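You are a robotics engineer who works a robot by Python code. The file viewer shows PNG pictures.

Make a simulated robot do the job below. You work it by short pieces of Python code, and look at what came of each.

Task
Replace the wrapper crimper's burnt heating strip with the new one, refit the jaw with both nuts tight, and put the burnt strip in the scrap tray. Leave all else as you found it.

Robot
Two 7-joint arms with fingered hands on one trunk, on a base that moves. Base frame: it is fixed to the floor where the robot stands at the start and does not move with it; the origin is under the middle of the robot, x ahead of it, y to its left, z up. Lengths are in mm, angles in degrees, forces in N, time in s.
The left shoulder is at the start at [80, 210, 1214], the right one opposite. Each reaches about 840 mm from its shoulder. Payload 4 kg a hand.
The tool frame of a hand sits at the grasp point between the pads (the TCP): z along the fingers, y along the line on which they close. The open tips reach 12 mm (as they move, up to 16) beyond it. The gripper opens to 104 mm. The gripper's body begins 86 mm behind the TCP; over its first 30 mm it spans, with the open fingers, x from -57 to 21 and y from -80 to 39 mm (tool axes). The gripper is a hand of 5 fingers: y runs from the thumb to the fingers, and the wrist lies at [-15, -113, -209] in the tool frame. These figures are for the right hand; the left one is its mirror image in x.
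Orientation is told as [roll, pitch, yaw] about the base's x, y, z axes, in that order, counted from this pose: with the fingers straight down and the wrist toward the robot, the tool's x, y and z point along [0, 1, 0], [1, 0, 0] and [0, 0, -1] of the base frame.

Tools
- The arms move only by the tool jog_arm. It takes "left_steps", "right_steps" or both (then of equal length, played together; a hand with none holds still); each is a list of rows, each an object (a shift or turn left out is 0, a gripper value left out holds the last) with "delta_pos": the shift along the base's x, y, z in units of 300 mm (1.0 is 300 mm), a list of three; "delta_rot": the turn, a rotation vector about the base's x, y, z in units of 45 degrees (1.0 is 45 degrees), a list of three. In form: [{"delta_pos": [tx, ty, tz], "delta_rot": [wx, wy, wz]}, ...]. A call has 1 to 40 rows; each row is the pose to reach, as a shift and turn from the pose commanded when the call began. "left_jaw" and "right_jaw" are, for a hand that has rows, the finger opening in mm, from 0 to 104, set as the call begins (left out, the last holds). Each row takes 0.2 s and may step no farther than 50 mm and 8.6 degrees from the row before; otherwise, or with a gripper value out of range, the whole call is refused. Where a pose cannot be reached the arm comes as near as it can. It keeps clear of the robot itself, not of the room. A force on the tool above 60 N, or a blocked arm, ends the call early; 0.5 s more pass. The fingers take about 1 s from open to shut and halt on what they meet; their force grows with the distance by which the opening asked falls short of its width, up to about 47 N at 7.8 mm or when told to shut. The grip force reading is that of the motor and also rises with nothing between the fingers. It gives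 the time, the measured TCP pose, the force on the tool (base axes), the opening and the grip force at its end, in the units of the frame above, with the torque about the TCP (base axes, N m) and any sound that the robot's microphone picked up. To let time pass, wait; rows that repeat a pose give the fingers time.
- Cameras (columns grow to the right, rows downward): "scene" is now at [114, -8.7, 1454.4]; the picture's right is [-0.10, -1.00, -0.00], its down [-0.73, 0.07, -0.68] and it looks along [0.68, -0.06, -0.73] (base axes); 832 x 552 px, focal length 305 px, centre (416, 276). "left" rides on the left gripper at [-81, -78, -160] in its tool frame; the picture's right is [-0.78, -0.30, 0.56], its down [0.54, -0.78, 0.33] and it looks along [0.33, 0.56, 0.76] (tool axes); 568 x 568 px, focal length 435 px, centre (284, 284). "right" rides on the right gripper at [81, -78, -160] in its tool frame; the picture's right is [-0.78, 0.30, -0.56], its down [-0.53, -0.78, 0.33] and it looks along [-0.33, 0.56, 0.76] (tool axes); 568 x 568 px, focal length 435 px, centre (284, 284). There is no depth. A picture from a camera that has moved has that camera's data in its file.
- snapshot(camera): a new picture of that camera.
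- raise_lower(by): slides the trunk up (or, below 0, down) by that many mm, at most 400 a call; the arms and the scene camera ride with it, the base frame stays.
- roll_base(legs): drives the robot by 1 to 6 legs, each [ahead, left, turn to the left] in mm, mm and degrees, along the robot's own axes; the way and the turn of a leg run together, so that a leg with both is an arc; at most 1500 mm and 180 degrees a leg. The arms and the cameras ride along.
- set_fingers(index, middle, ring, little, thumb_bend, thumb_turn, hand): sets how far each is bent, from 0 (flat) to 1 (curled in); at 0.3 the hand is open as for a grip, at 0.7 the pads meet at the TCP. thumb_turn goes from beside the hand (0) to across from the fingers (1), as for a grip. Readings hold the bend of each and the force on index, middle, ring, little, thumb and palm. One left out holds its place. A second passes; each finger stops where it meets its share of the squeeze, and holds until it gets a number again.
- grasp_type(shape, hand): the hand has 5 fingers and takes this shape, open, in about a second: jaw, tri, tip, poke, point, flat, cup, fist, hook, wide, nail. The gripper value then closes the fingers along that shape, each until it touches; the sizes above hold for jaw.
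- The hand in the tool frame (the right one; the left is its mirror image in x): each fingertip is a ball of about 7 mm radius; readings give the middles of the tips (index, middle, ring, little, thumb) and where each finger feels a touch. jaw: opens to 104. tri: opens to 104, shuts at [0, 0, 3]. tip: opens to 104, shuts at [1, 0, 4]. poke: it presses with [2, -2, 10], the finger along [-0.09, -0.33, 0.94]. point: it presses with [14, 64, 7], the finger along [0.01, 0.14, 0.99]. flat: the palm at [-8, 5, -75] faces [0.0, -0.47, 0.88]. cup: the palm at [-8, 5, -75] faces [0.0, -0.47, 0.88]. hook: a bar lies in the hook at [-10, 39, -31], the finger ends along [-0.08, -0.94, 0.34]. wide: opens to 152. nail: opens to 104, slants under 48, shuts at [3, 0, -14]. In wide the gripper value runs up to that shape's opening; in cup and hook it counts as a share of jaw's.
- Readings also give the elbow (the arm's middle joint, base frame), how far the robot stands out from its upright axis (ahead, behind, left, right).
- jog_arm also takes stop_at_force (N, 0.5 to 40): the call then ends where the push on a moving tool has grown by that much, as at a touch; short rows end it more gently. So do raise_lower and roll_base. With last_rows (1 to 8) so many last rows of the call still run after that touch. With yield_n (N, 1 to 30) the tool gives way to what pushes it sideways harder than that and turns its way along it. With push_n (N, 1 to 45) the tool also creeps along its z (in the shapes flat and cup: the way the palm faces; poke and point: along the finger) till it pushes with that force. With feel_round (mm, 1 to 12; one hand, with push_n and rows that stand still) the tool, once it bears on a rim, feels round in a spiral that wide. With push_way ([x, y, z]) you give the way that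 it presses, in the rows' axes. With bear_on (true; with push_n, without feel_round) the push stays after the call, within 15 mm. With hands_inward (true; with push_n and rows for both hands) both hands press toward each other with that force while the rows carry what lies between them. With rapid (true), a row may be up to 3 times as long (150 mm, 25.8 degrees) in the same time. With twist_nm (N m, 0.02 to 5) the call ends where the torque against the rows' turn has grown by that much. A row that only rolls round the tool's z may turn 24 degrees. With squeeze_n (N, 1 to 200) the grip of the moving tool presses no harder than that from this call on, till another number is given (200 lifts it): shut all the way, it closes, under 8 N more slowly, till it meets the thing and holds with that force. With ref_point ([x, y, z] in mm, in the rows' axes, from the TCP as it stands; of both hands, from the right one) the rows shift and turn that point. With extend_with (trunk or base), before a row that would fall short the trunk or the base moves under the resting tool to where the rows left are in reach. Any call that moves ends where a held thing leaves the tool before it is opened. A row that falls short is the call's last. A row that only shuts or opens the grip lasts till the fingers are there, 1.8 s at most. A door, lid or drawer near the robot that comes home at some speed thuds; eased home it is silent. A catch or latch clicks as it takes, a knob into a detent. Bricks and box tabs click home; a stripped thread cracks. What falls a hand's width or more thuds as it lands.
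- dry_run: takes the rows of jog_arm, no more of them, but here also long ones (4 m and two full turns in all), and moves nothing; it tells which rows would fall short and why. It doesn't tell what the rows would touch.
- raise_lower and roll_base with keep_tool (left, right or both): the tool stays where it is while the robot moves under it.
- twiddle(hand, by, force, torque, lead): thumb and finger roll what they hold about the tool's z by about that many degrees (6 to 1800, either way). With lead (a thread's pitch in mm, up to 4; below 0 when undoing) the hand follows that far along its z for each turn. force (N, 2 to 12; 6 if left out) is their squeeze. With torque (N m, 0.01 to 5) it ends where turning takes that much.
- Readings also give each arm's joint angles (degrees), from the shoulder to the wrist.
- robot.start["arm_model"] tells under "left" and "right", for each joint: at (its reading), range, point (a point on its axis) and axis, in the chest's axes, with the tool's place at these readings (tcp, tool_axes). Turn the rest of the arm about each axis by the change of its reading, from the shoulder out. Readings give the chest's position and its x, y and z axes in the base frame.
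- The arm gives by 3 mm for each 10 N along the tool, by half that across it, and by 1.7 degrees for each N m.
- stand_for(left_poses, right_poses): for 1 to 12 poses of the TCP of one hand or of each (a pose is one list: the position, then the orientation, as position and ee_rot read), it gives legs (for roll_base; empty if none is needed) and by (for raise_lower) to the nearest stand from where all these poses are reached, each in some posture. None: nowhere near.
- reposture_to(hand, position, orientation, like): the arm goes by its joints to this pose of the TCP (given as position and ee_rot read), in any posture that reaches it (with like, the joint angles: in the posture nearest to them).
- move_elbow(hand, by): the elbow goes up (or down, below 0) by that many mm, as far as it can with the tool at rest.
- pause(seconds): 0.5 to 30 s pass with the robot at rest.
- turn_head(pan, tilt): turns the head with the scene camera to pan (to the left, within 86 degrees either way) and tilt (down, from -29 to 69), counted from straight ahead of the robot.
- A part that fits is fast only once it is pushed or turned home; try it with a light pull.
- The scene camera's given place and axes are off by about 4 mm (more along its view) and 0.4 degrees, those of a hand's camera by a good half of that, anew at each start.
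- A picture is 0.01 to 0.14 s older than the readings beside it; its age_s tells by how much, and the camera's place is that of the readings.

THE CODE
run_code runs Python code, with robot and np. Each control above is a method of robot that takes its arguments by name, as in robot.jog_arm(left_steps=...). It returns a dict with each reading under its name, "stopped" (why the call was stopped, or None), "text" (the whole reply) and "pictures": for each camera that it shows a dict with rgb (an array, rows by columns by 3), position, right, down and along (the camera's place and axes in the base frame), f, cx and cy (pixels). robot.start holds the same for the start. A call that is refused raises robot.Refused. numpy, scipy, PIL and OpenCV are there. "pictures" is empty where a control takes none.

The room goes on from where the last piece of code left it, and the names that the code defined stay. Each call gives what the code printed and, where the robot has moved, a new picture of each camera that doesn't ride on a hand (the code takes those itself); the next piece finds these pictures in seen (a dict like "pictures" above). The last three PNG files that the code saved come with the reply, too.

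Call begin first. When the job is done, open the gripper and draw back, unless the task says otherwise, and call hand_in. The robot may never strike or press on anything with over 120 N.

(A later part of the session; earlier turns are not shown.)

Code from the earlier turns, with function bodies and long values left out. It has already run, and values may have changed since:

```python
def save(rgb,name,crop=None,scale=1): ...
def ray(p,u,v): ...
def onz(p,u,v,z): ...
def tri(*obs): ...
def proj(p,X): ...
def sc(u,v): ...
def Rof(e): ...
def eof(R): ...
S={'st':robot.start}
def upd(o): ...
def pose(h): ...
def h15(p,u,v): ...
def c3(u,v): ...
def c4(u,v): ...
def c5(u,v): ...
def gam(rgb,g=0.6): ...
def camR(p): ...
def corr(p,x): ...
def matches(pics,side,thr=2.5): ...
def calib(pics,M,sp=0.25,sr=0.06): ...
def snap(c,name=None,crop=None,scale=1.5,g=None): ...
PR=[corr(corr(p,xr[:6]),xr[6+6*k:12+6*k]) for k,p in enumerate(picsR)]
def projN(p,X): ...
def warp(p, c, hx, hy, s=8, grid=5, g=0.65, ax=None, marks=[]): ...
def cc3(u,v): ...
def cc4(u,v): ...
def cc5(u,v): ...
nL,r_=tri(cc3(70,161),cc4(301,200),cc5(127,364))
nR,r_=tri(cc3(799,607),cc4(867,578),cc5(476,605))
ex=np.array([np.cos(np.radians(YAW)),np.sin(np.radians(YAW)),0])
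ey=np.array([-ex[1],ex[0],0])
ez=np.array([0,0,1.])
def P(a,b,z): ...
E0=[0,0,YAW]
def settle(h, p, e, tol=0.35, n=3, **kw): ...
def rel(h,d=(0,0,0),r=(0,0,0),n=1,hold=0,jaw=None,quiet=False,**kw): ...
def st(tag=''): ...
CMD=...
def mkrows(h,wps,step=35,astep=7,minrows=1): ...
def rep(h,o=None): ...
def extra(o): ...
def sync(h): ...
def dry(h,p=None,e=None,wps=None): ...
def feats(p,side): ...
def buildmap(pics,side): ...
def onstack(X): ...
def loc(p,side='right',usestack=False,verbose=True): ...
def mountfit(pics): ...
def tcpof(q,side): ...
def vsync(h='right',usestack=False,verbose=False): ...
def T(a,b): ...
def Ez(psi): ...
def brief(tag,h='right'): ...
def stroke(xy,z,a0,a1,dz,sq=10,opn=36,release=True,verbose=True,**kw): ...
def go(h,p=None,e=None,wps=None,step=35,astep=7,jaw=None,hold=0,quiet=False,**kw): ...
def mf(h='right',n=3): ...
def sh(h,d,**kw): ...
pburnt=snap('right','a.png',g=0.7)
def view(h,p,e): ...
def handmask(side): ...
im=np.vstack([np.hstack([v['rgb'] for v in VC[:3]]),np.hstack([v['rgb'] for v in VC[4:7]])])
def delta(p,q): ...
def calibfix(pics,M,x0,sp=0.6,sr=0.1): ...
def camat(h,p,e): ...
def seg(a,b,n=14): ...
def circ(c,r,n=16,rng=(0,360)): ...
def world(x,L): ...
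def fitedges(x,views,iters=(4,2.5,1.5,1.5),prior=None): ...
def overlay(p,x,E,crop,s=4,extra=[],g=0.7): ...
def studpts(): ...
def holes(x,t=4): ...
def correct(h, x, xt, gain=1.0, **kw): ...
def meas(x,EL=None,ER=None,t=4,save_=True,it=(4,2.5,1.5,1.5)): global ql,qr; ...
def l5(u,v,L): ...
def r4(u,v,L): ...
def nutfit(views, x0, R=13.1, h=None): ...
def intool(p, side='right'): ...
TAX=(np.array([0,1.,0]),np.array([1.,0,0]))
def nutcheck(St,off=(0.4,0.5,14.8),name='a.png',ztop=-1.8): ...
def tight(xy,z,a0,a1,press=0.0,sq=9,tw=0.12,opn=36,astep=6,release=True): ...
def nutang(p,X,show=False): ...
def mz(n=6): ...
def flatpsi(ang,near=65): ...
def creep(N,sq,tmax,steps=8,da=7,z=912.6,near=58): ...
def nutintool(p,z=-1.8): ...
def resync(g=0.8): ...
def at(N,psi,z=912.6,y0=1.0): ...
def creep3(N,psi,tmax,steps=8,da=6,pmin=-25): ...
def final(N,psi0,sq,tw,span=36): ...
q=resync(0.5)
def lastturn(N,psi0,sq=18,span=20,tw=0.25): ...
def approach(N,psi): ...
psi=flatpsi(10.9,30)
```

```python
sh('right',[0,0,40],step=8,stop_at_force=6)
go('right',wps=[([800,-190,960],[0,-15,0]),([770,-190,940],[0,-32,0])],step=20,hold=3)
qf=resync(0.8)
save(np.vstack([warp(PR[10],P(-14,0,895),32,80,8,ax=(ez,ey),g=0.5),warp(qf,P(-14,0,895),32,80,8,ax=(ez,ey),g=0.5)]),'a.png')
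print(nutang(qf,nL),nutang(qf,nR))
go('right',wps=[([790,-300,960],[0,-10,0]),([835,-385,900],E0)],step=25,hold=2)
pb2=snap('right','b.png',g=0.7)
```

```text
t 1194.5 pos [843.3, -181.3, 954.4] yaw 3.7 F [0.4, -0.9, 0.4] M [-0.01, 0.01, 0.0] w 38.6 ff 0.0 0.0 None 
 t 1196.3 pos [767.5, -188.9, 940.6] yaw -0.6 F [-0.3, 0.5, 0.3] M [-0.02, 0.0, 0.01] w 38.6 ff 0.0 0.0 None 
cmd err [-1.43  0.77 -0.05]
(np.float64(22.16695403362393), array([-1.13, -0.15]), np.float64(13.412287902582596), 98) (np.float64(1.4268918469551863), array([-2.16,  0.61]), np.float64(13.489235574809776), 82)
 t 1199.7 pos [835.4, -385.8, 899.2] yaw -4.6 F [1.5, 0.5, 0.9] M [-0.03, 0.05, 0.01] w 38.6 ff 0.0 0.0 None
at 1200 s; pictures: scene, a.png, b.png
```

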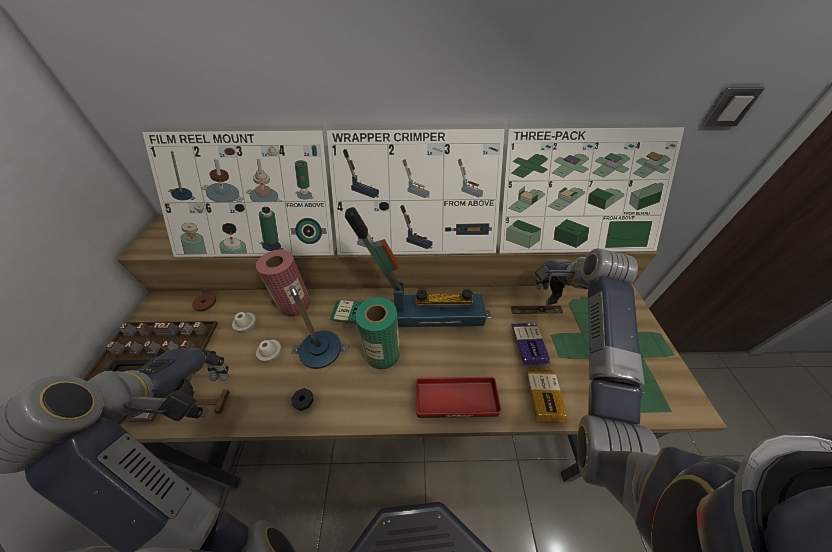

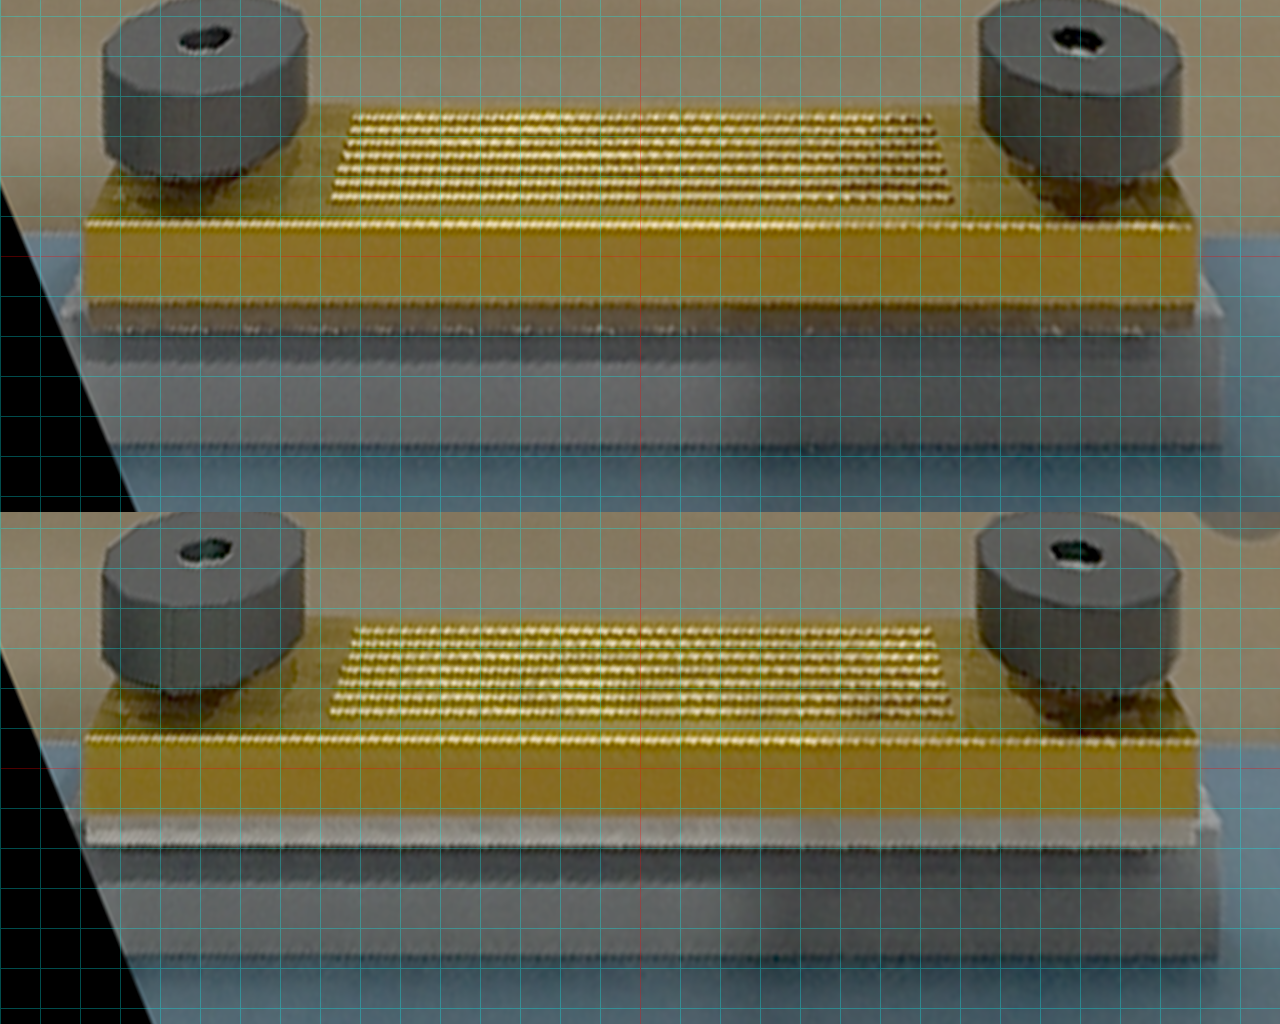

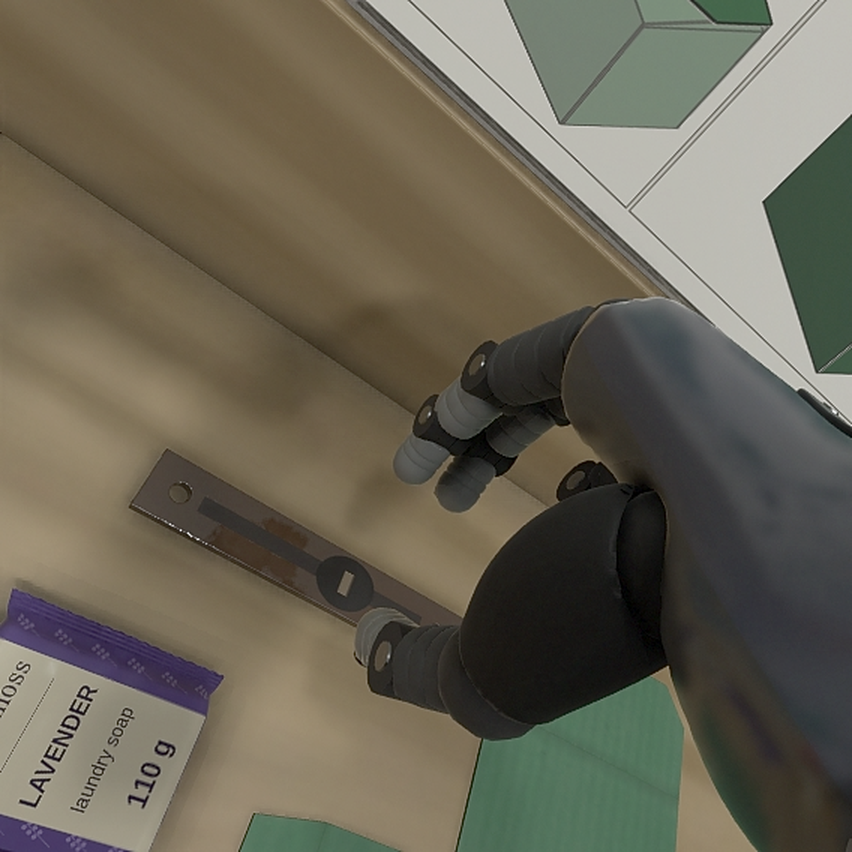

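```python
h1=onz(pb2,181/1.5,492/1.5,824.5);h2=onz(pburnt,178/1.5,506/1.5,824.5);print(h1,h2)
bm=onz(pb2,345/1.5,584/1.5,824.5);bd=onz(pb2,421/1.5,622/1.5,824.5);print(bm,bd)
BC=(h1+h2)/2-58*ey;print(BC)
save(np.vstack([warp(p,BC,22,80,8,ax=(ex,ey),g=0.7) for p in (pb2,pburnt)]),'a.png')
o=upd(robot.grasp_type(shape='nail',hand='right'))
o=go('right',jaw=36,hold=5);print(o['right_fingertips'])
p=snap('right','b.png',g=0.7)
```

```text
[ 850.4  -329.89  824.5 ] [ 849.05 -330.21  824.5 ]
[ 844.27 -400.99  824.5 ] [ 842.75 -438.61  824.5 ]
[ 845.48 -387.89  824.5 ]
 t 1203.1 pos [835.6, -385.9, 899.2] yaw -4.6 F [0.5, -0.1, 0.8] M [-0.02, -0.02, 0.01] w 36.4 ff 0.0 0.0 None 
[[2.4, 25.2, -13.5], [-9.1, -3.9, -46.9], [-24.7, -6.6, -55.0], [-35.8, -7.8, -61.8], [2.0, -25.8, -15.0]]
at 1203 s; pictures: scene, a.png, b.png
```

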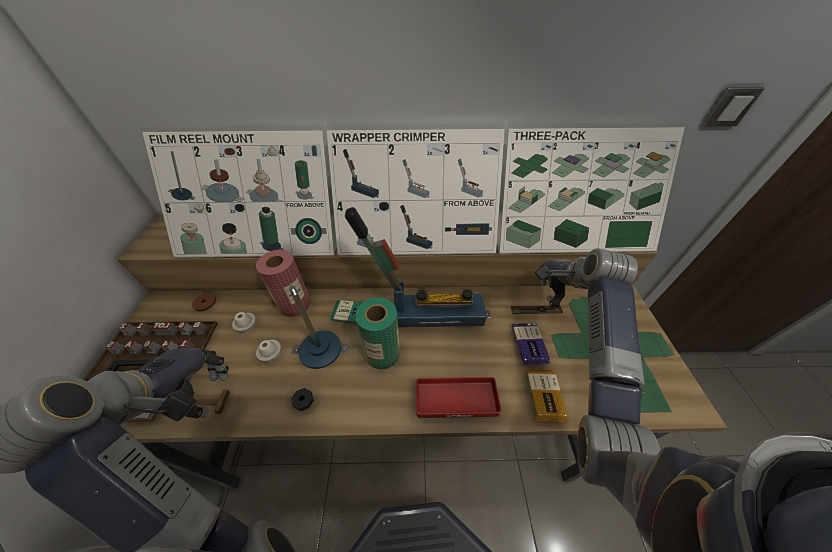

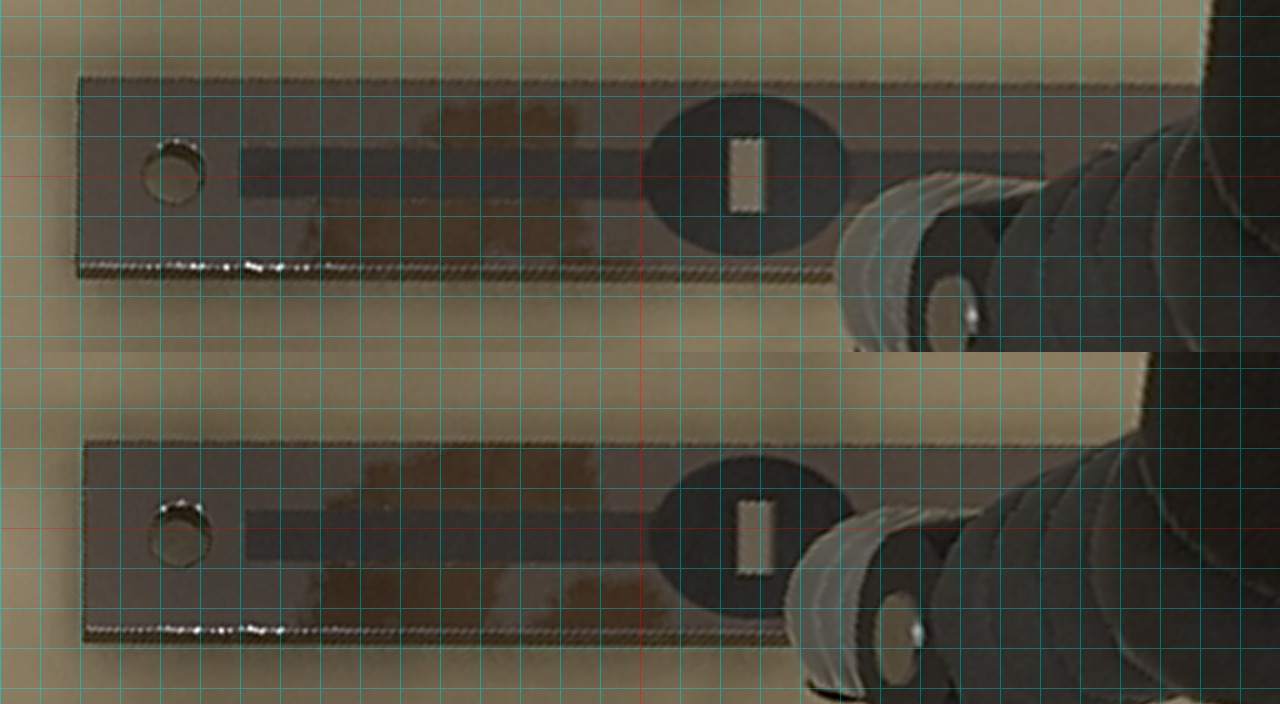

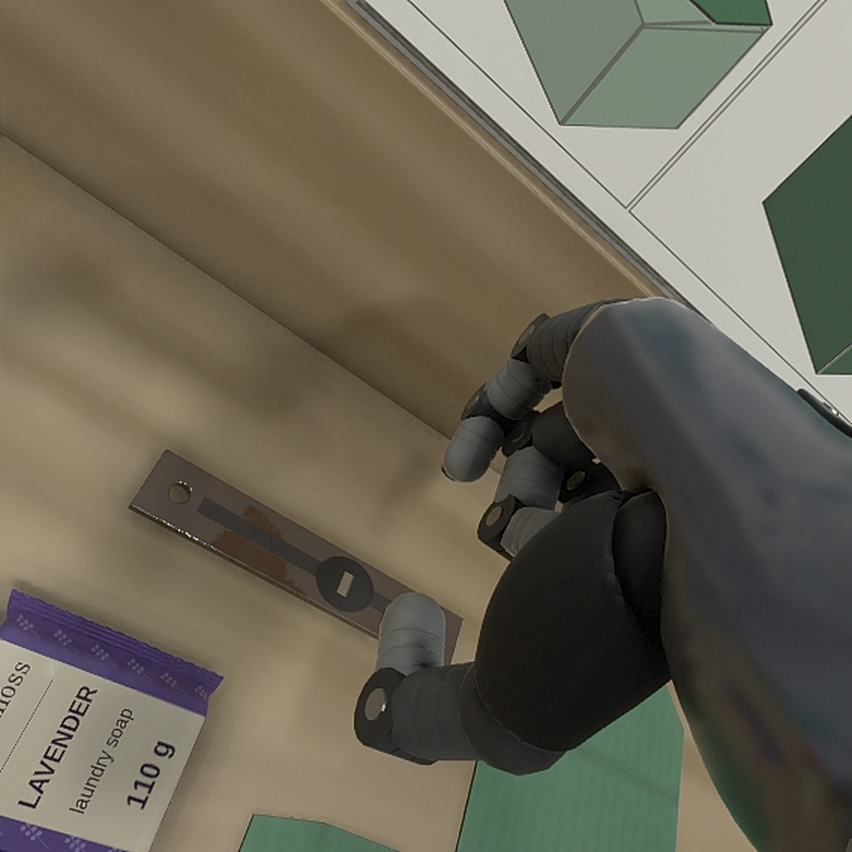

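```python
print('soap corner',tri((pb2,222/1.5,680/1.5),(pburnt,225/1.5,707/1.5)),onz(pb2,222/1.5,680/1.5,830),onz(pb2,205/1.5,712/1.5,838))
Tb=BC-2.2*ey
CMD['right'][1]=Rof([0,0,-4.6])
go('right',[Tb[0],Tb[1],835],[0,0,-4.4],step=12,hold=2,stop_at_force=4)
p=snap('right','a.png',g=0.7);print(tcpof(p,'right')[0],Tb)
save(warp(intool(p),[0,0,835-824.5],45,70,8,g=0.6,ax=TAX),'b.png')
```

```text
soap corner (array([ 794.99, -365.08,  838.22]), array([0.75, 0.75])) [ 796.67 -367.08  830.  ] [ 785.63 -363.37  838.  ]
 t 1206.3 pos [844.6, -392.0, 834.3] yaw -4.6 F [-1.0, 0.0, -0.2] M [-0.02, -0.03, 0.02] w 36.4 ff 0.0 0.1 None 
[ 845.43 -391.56  836.33] [ 845.31 -390.09  824.5 ]
at 1206 s; pictures: scene, a.png, b.png
```

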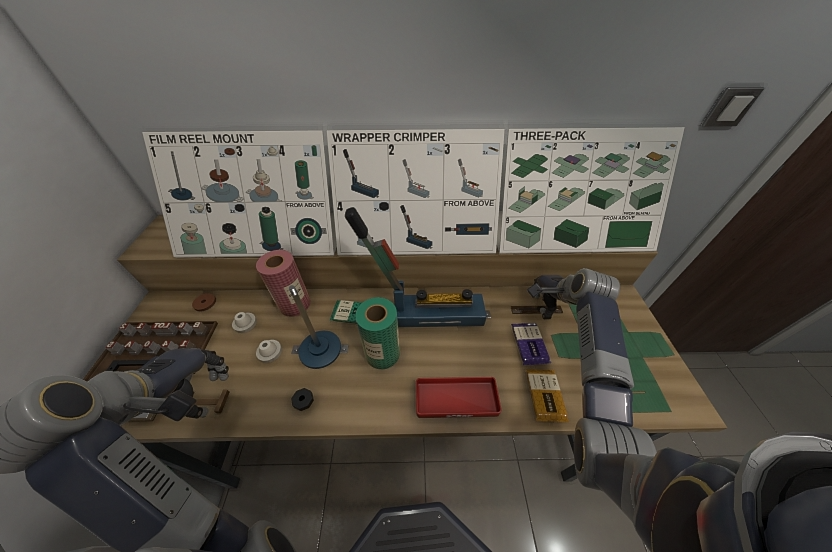

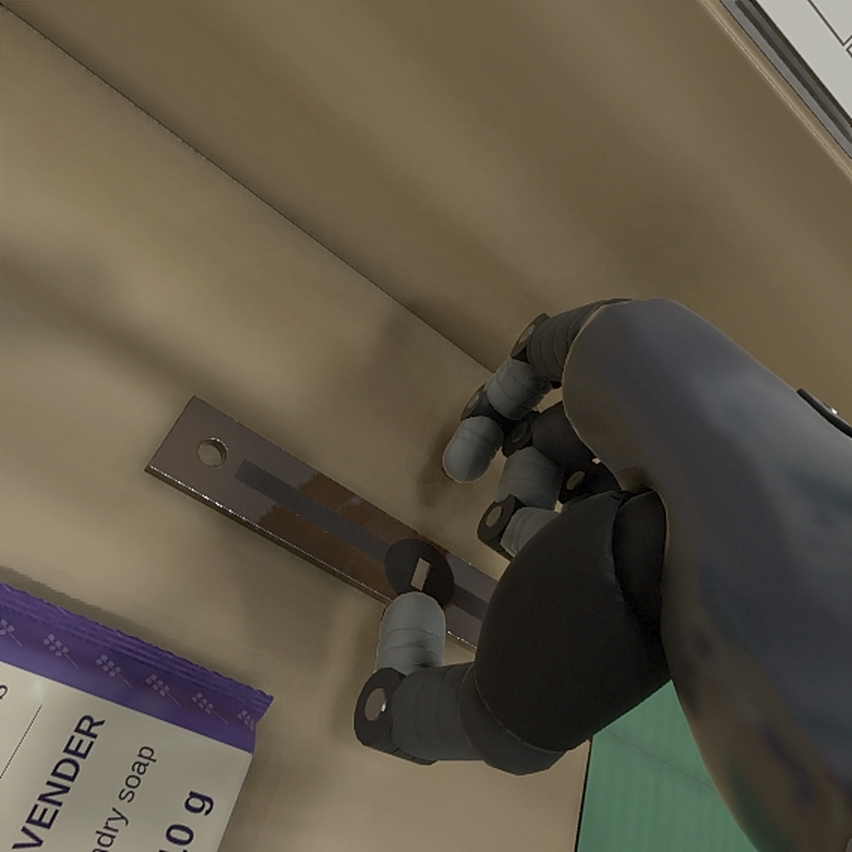

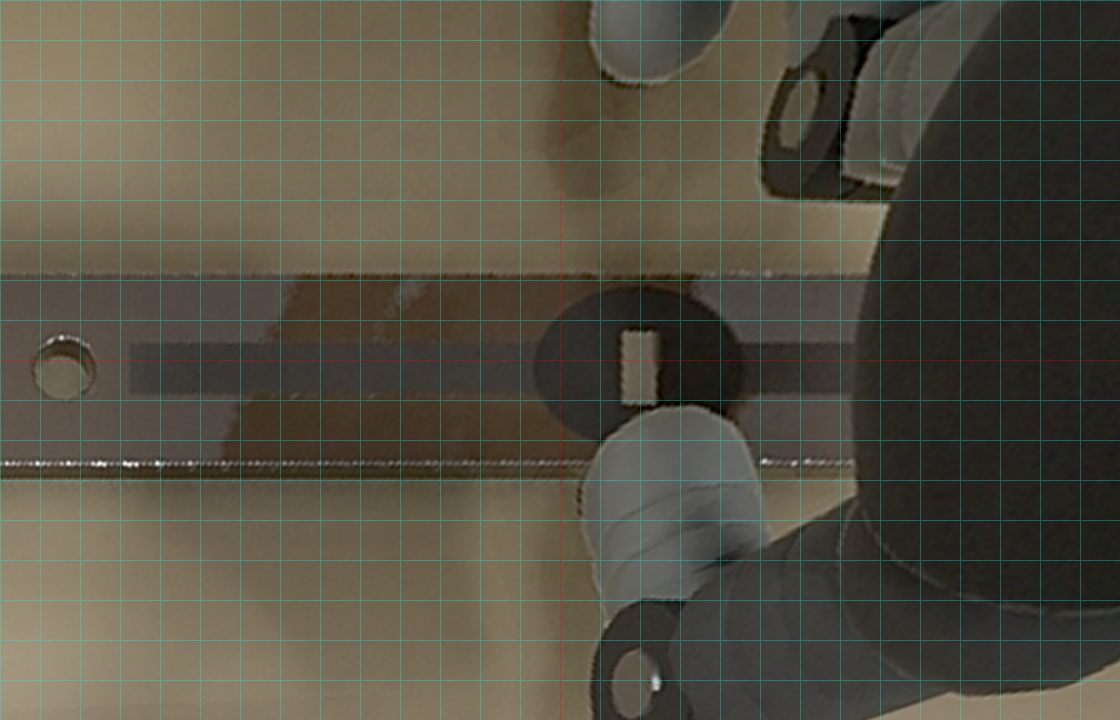

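```python
import inspect
print(CMD)
print({k:v for k,v in S['st'].items() if k not in ('pictures','text')} if isinstance(S['st'],dict) else S['st'])
p=snap('right','r_now.png')
```

```text
{'right': [array([ 845.31, -390.09,  835.  ]), array([[ 0.08,  1.  ,  0.  ],
       [ 1.  , -0.08,  0.  ],
       [ 0.  ,  0.  , -1.  ]])], 'left': [array([610., 330., 980.]), array([[ 0.07,  1.  ,  0.  ],
       [ 1.  , -0.07,  0.  ],
       [ 0.  ,  0.  , -1.  ]])]}
{'stopped': None, 'clock': 1206.3, 'left_position': [611.0, 330.1, 980.8], 'left_ee_rot': [0.0, 0.3, -4.5], 'left_force': [-0.7, 0.4, -0.3], 'left_mean force': [-0.02, -0.05, 0.13], 'left_moment': [0.0, 0.0, -0.01], 'left_gripper_width': 46.2, 'left_grip_force': 0.1, 'left_shape': 'tri', 'left_bend': [0.52, 0.52, 0.95, 0.96, 0.51, 1.0], 'left_finger forces': [0.0, 0.0, 0.1, 0.0, 0.1, 0.1], 'left_fingertips': [[-8.8, 30.1, 4.3], [8.9, 29.9, 3.9], [24.1, -7.5, -55.0], [35.7, -7.9, -62.4], [0.7, -30.8, 2.7]], 'left_joint angles': [4.5, 8.8, 39.1, 126.6, 22.4, -106.4, -37.3], 'left_elbow': [366.2, 200.9, 972.7], 'right_position': [844.6, -392.0, 834.3], 'right_ee_rot': [-0.1, 0.0, -4.6], 'right_force': [-1.0, 0.0, -0.2], 'right_mean force': [0.13, -0.05, 0.23], 'right_moment': [-0.02, -0.03, 0.02], 'right_gripper_width': 36.4, 'right_grip_force': 0.1, 'right_shape': 'nail', 'right_bend': [0.67, 0.93, 0.95, 0.96, 0.47, 1.0], 'right_finger forces': [0.0, 0.1, 0.1, 0.0, 0.1, 0.1], 'right_fingertips': [[2.4, 25.2, -13.5], [-9.1, -3.9, -46.9], [-24.7, -6.6, -55.0], [-35.8, -7.8, -61.8], [2.0, -25.8, -15.0]], 'right_joint angles': [35.3, 32.5, -17.6, 62.2, 20.2, -57.8, -18.2], 'right_elbow': [444.7, -297.8, 1006.0], "right joints allow a turn about the tool's z of": [110.0, -60.0], 'trunk travel left (down, up)': [-647.0, 193.0],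 'robot x, y, heading': [252.5, 1.6, 0.0], 'stands out': [660.0, 270.0, 405.0, 455.0], 'chest position': [254.9, 0.2, 1271.3], 'chest axes': [[1.0, -0.0016, -0.0021], [0.0016, 1.0, 0.0003], [0.0021, -0.0003, 1.0]], 'head pan, tilt': [-5.0, 46.9]}
at 1206 s; pictures: r_now.png
```

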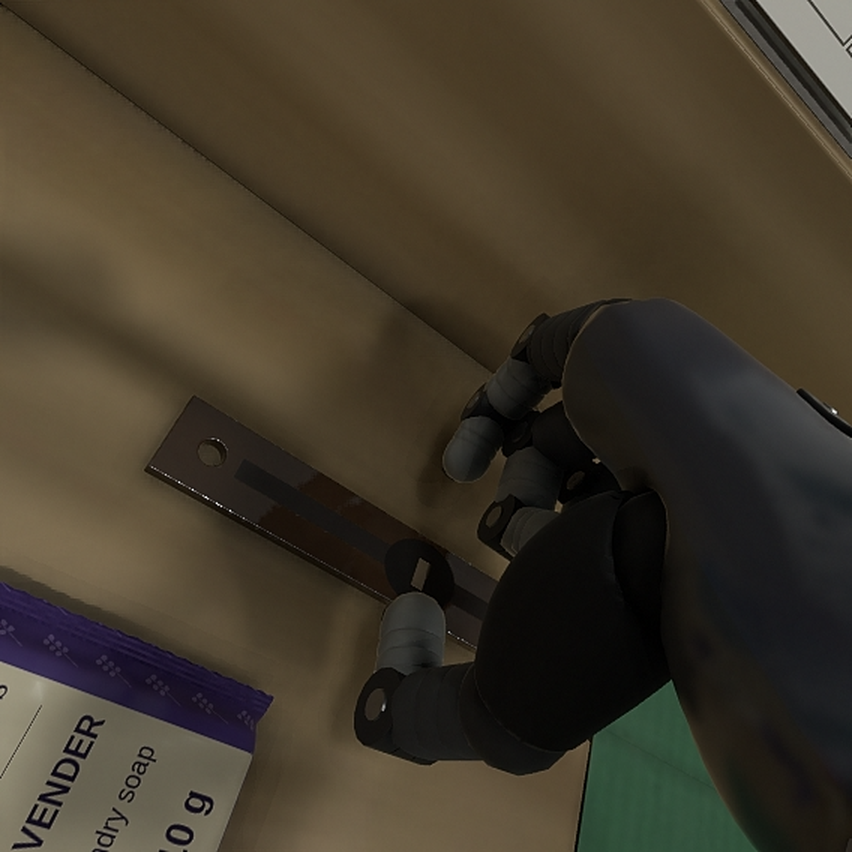

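```python
o=go('right',[845.2,-389.0,822],None,step=6,stop_at_force=3,hold=1)
print(mf())
p=snap('right','r1.png',g=0.7)
o=go('right',[845.2,-389.0,809],None,step=1.5,stop_at_force=2.5)
print(mf(), S['st']['right_position'], S['st']['right_finger forces'], S['st']['right_fingertips'])
p=snap('right','r2.png',g=0.7)
```

```text
t 1207.3 pos [844.4, -389.2, 820.7] yaw -4.6 F [-0.1, 0.9, -0.4] M [0.01, 0.05, -0.01] w 36.4 ff 0.0 0.0 None 
[-0.02  0.23  0.09]
 t 1210.5 pos [844.6, -388.6, 813.6] yaw -4.6 F [0.5, -0.8, 1.4] M [0.03, -0.05, 0.0] w 35.4 ff 1.3 0.0 [[5.3, 20.4, -4.3], None, None, None, None] STOP stopped in row 9 (right hand): the force on the tool changed by as much as was asked; the commanded pose now lies on the row's line, as far along as the tool got
[ 0.15 -0.77  1.64] [844.6, -388.5, 813.6] [1.7, 0.1, 0.0, 0.0, 0.0, 0.0] [[2.4, 25.2, -13.5], [-9.1, -3.9, -46.9], [-24.7, -6.6, -55.0], [-35.8, -7.8, -61.8], [2.0, -25.8, -15.0]]
at 1211 s; pictures: scene, r1.png, r2.png
```

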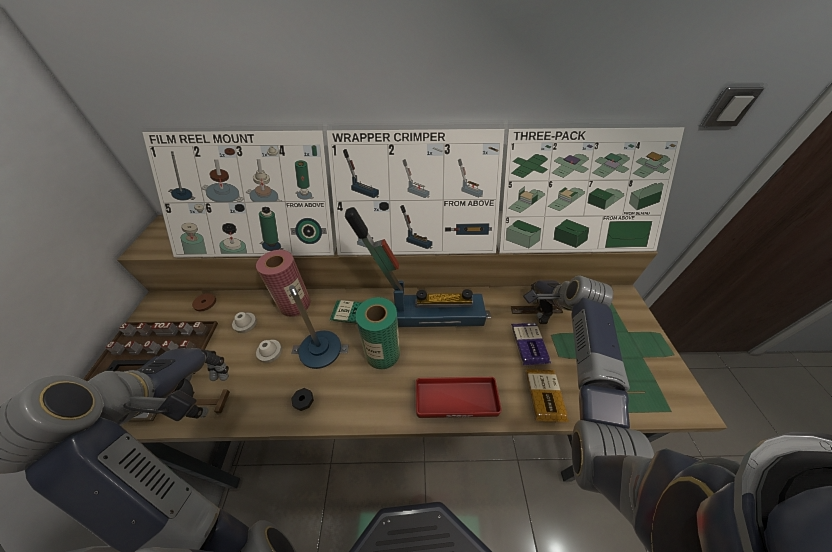

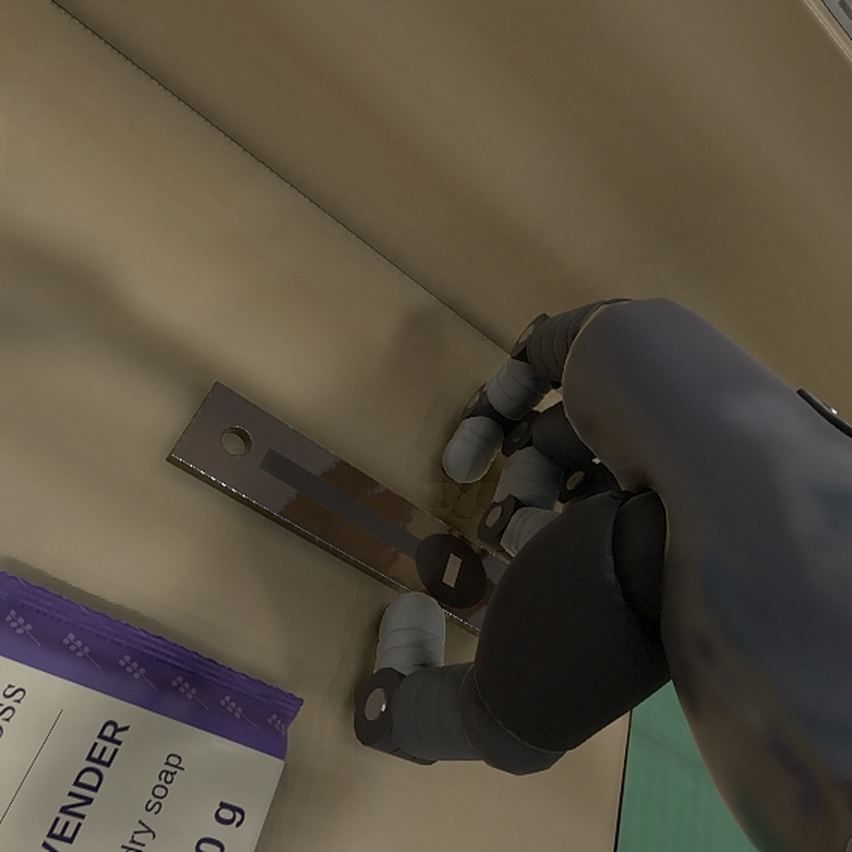

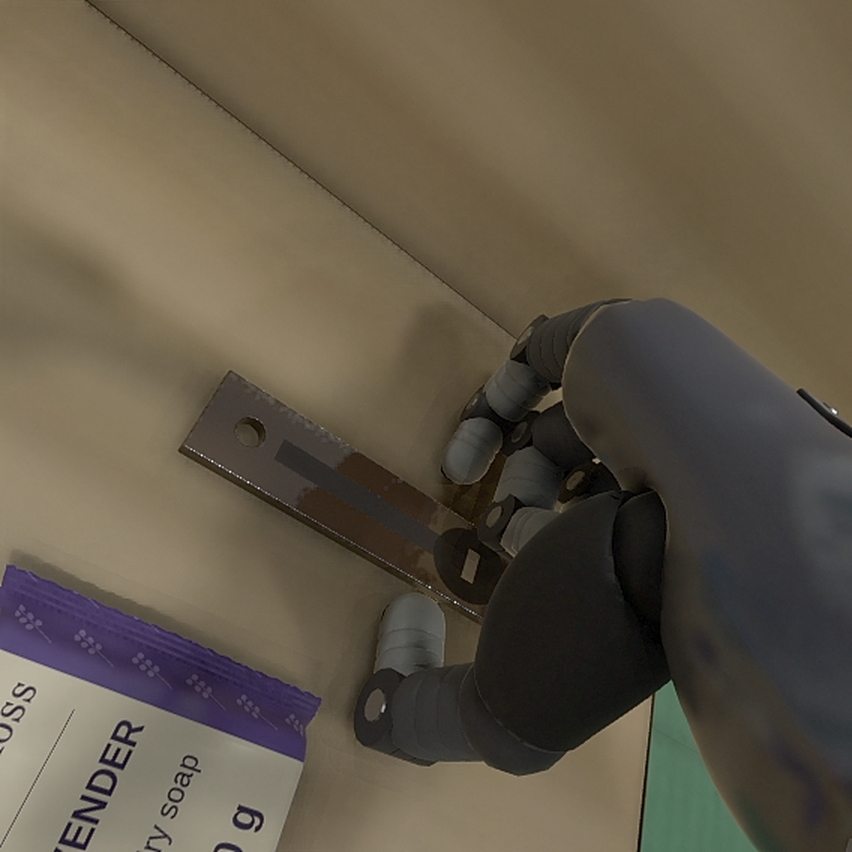

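```python
o=go('right',hold=3,push_n=3)
print(S['st']['right_finger forces'])
o=go('right',hold=7,jaw=0,squeeze_n=5,push_n=3)
print(S['st']['right_finger forces'],S['st']['right_fingertips'],S['st']['right_grip_force'])
p=snap('right','r1.png',g=0.7)
o=sh('right',[0,0,14],step=5,hold=2)
print(mf(),S['st']['right_finger forces'],S['st']['right_fingertips'],S['st']['right_grip_force'])
p=snap('right','r2.png',g=0.7)
```

```text
t 1212.4 pos [843.8, -387.3, 812.8] yaw -4.5 F [0.6, -0.2, 3.2] M [0.01, -0.04, -0.06] w 36.4 ff 1.6 1.0 [[4.0, 20.2, -7.0], None, None, None, [-0.3, -23.7, -7.0]] 
[1.6, 0.0, 0.0, 0.1, 1.0, 0.1]
 t 1214.3 pos [843.2, -389.2, 812.5] yaw -4.5 F [-0.7, -0.2, 3.6] M [0.02, 0.05, 0.01] w 19.4 ff 5.5 6.8 [[1.1, 10.2, -10.1], None, None, None, [1.2, -13.2, -9.0]] 
[5.5, 0.1, 0.0, 0.0, 6.8, 0.0] [[3.9, 16.8, -14.0], [-9.0, -4.4, -54.3], [-24.5, -6.9, -61.3], [-36.6, -7.9, -67.3], [1.3, -19.6, -15.2]] 5.2
 t 1216.0 pos [844.4, -389.3, 826.6] yaw -4.5 F [0.5, -0.1, -0.3] M [0.0, -0.03, 0.01] w 18.4 ff 4.3 4.3 [[0.1, 11.3, -9.1], None, None, None, [-0.7, -12.8, -7.0]] 
[-0.13 -0.17 -0.36] [4.2, 0.0, 0.1, 0.0, 4.3, 0.1] [[3.9, 16.8, -14.0], [-9.1, -2.8, -56.7], [-24.6, -4.9, -63.5], [-37.1, -5.2, -70.8], [3.1, -19.6, -14.2]] 4.1
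at 1217 s; pictures: scene, r1.png, r2.png
```

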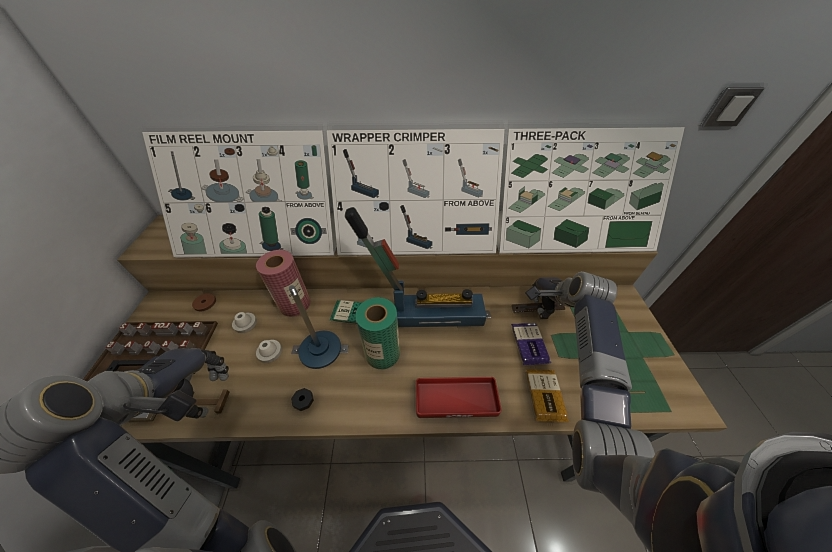

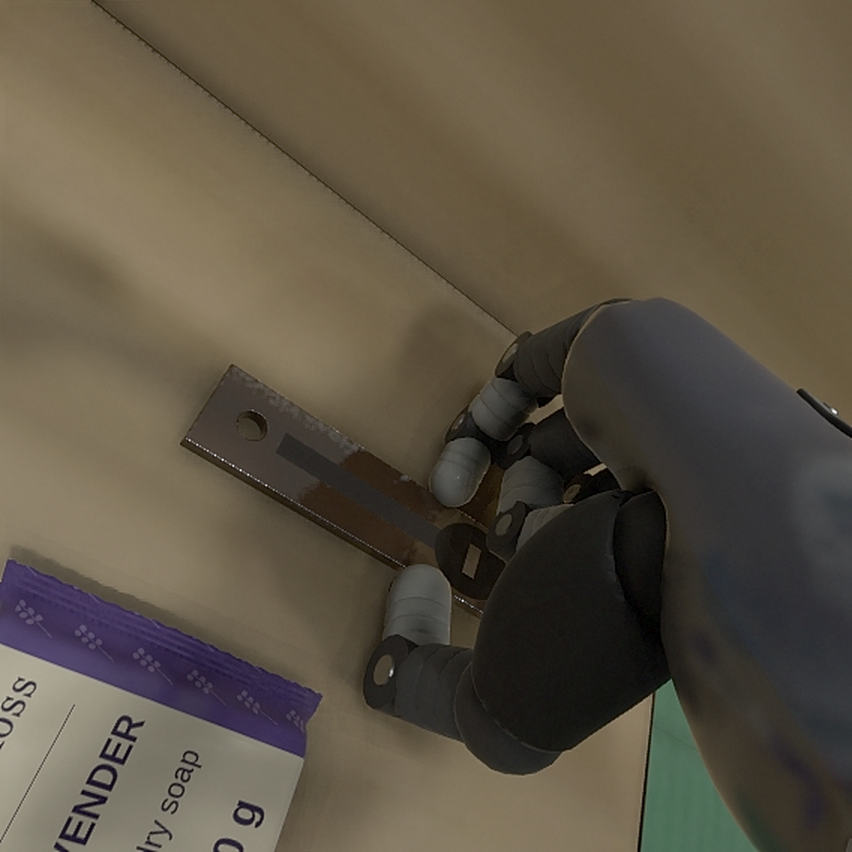

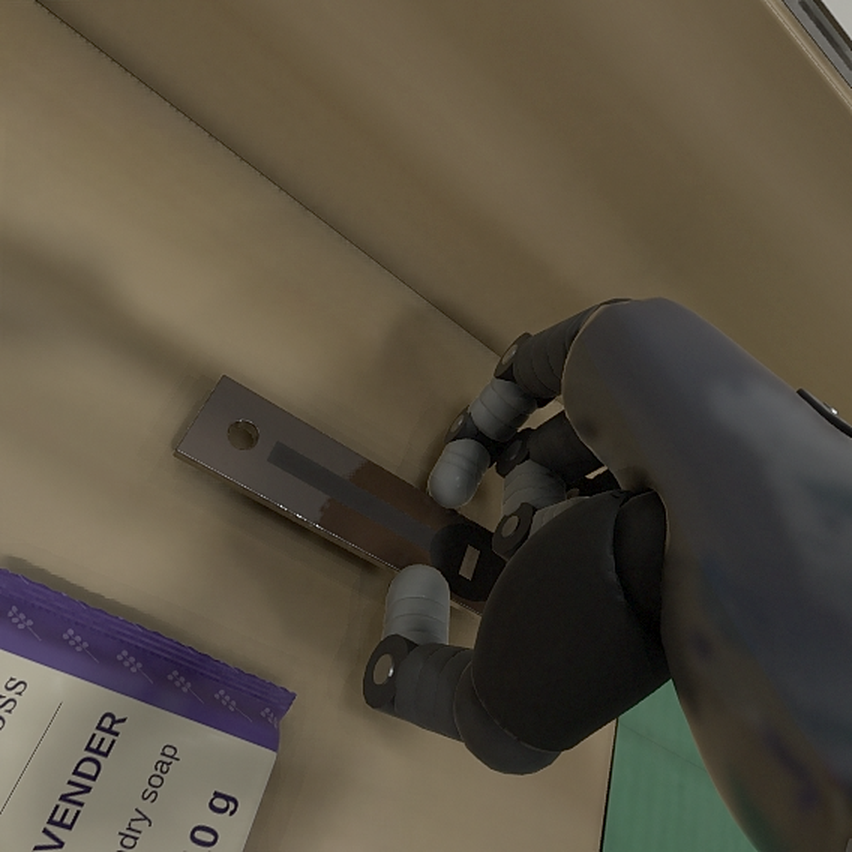

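```python
o=sh('right',[0,0,26],step=7,hold=1)
print(mf(),S['st']['right_finger forces'],S['st']['right_grip_force'])
p=snap('right','r1.png',g=0.7)
```

```text
t 1218.3 pos [844.5, -388.3, 852.0] yaw -4.5 F [-0.4, -0.5, -0.1] M [0.01, -0.01, 0.0] w 18.4 ff 4.1 4.4 [[0.5, 11.1, -9.3], None, None, None, [-0.9, -13.0, -6.7]] 
[-0.1  -0.05 -0.26] [4.2, 0.1, 0.0, 0.1, 4.4, 0.0] 5.0
at 1219 s; pictures: scene, r1.png
```

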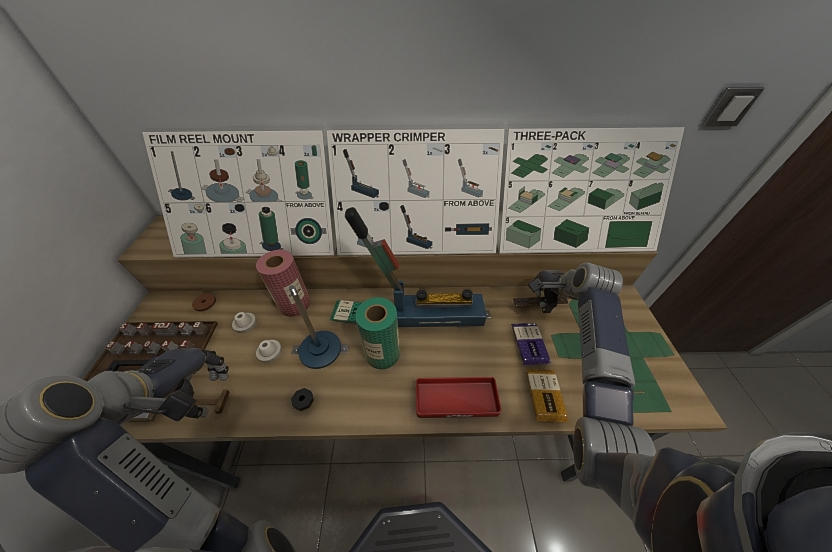

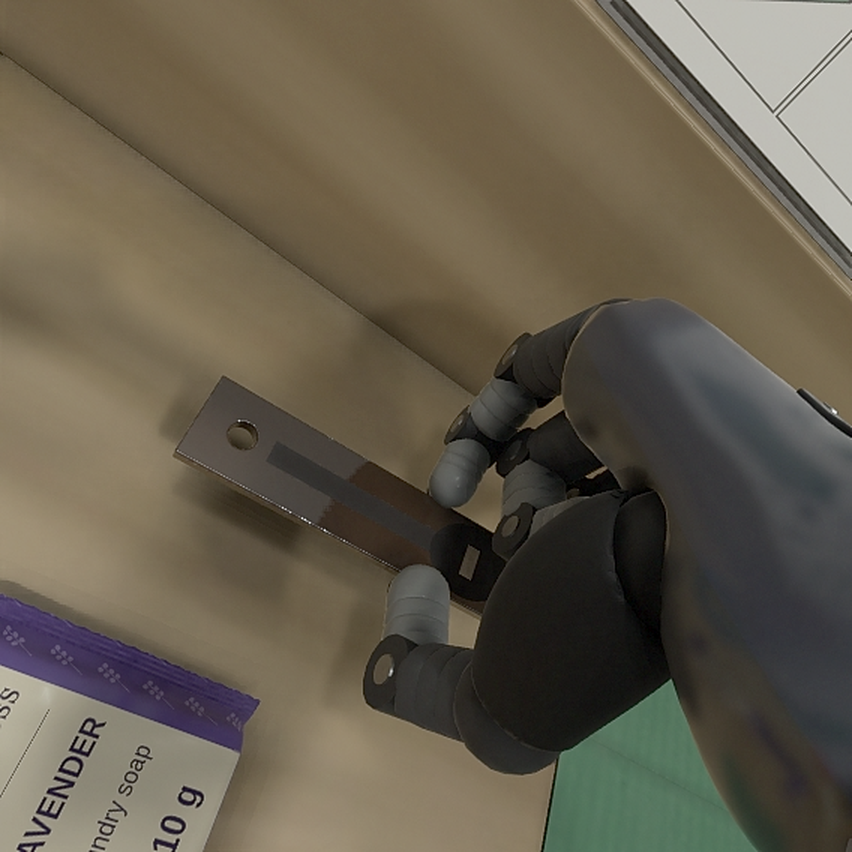

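```python
W=[([845,-389,870],None),([735,-370,870],None),([680,-260,870],None),([622,-122,870],None)]
dry('right',wps=W+[([622,-122,815],None)])
```

```text
every row is in reach
right fingertips at the last pose, as now bent (base frame): [[637.0, -120.0, 828.0], [617.0, -131.0, 872.0], [614.0, -147.0, 879.0], [612.0, -158.0, 885.0], [602.0, -118.0, 829.0]]
at 1219 s; pictures: scene
```

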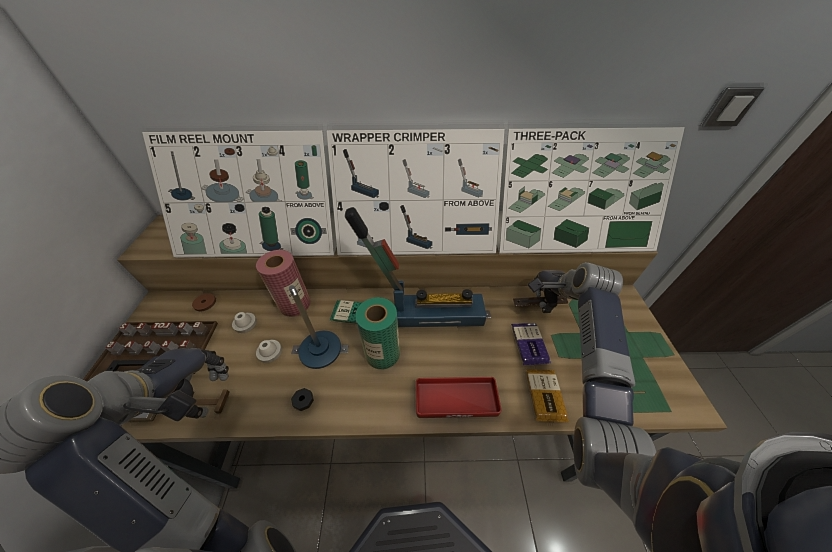

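```python
o=go('right',wps=W[:2],step=12,hold=1)
print(S['st']['right_finger forces'],S['st']['right_grip_force'],S['st']['right_elbow'])
if not o['stopped'] and S['st']['right_gripper_width']>15:
    o=go('right',wps=W[2:],step=12,hold=2)
    print(S['st']['right_finger forces'],S['st']['right_grip_force'],S['st']['right_elbow'],S['st']['right_joint angles'])
p=snap('right','r1.png',g=0.7)
pT=p
```

```text
t 1222.1 pos [731.7, -370.1, 870.1] yaw -4.5 F [-0.3, -0.2, -0.8] M [0.03, 0.01, -0.01] w 18.4 ff 4.2 4.4 [[0.0, 11.6, -8.5], None, None, None, [-0.8, -13.6, -6.9]] 
[4.2, 0.0, 0.0, 0.0, 4.4, 0.1] 4.6 [366.3, -245.6, 972.3]
 t 1228.2 pos [620.6, -123.1, 870.0] yaw -4.1 F [0.5, 0.3, -0.8] M [0.0, 0.01, 0.0] w 18.5 ff 5.1 5.0 [[-0.2, 11.6, -8.1], None, None, None, [-1.6, -13.3, -7.9]] 
[5.1, 0.0, 0.0, 0.1, 5.0, 0.0] 5.4 [218.1, -170.6, 994.8] [26.0, -20.5, -39.7, 118.7, -21.7, -66.4, 13.8]
at 1228 s; pictures: scene, r1.png
```

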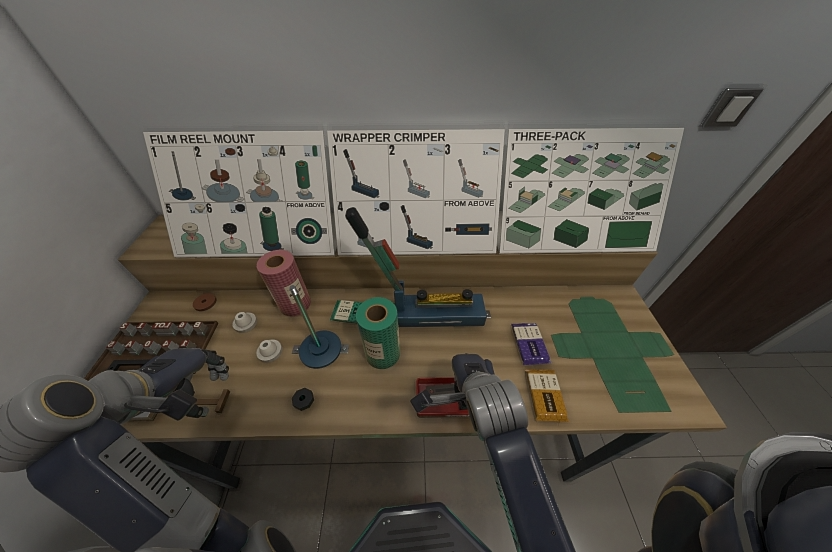

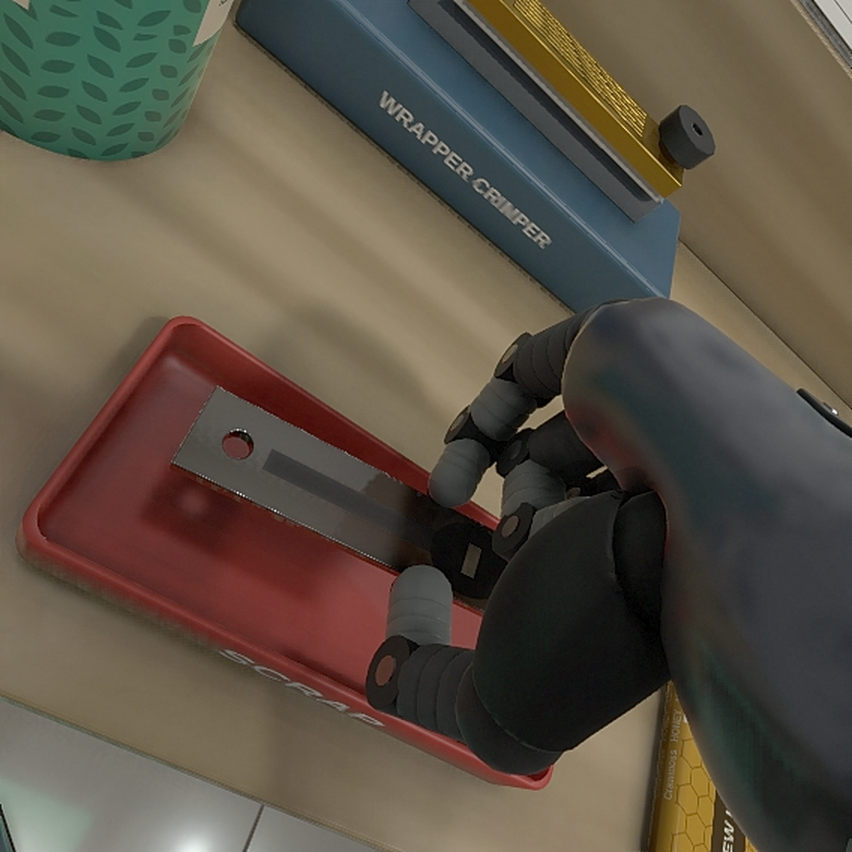

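```python
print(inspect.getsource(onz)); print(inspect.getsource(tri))
for z in (840,846):
    print(z,[np.round(onz(pT,np.array(u)/1.5,z),1) for u in [(182,318),(22,540),(548,780)]])
im=warp(pT,[620,-121,845],70,110,s=5,grid=10,marks=[pT['tcp'][0]*[1,1,0]+[0,0,845]])
save(im,'w.png',None,1)
q=intool(pT)
# thumb and index outlines, assuming they lie in the plane x=3 of the tool frame
def onx(q,uv,x):
    d=q['right']*(uv[0]-q['cx'])/q['f']+q['down']*(uv[1]-q['cy'])/q['f']+q['along']
    return q['position']+d*(x-q['position'][0])/d[0]
for n,u,x in [('thumb tip',(419,594),3),('thumb IP cap',(386,670),11),('thumb IP',(400,678),3),('thumb MCP',(515,715),0),('idx tip',(454,481),4),('idx DIP cap',(457,423),11),('idx PIP cap',(510,352),12)]:
    print(n,np.round(onx(q,np.array(u)/1.5,x),1))
```

```text
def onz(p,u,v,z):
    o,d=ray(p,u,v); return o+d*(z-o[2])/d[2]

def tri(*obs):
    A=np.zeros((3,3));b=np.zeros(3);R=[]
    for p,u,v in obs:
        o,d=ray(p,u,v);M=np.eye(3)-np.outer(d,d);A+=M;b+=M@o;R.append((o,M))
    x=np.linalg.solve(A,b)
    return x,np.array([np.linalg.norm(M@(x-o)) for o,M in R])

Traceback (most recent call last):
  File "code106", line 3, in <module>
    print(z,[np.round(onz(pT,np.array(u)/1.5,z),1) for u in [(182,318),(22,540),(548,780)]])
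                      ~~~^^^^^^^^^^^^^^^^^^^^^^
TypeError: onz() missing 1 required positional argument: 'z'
at 1228 s; pictures: none, as the robot has not moved
```

```python
for z in (840,846):
    print(z,[np.round(onz(pT,*(np.array(u)/1.5),z),1) for u in [(182,318),(22,540),(548,780)]])
im=warp(pT,[620,-121,845],70,110,s=5,grid=10,marks=[pT['tcp'][0]*[1,1,0]+[0,0,845]])
save(im,'w.png',None,1)
q=intool(pT)
def onx(q,uv,x):
    o,d=ray(q,*uv)
    return o+d*(x-o[0])/d[0]
for n,u,x in [('thumb tip',(419,594),3),('thumb IP cap',(386,670),11),('thumb IP',(400,678),3),('thumb MCP',(515,715),0),('idx tip',(454,481),4),('idx DIP cap',(457,423),11),('idx PIP cap',(510,352),12)]:
    print(n,np.round(onx(q,np.array(u)/1.5,x),1))
```

```text
840 [array([668.8, -35.7, 840. ]), array([589.6, -30.6, 840. ]), array([ 581. , -211.3,  840. ])]
846 [array([665.1, -35.7, 846. ]), array([588.4, -30.8, 846. ]), array([ 580.1, -205.7,  846. ])]
thumb tip [  3.  -17.9 -16.2]
thumb IP cap [ 11.  -41.4 -27.3]
thumb IP [  3.  -39.6 -20. ]
thumb MCP [  0.  -46.7 -59.3]
idx tip [  4.   16.1 -17. ]
idx DIP cap [ 11.   30.7 -20.8]
idx PIP cap [ 12.   47.4 -39.3]
at 1228 s; pictures: w.png
```

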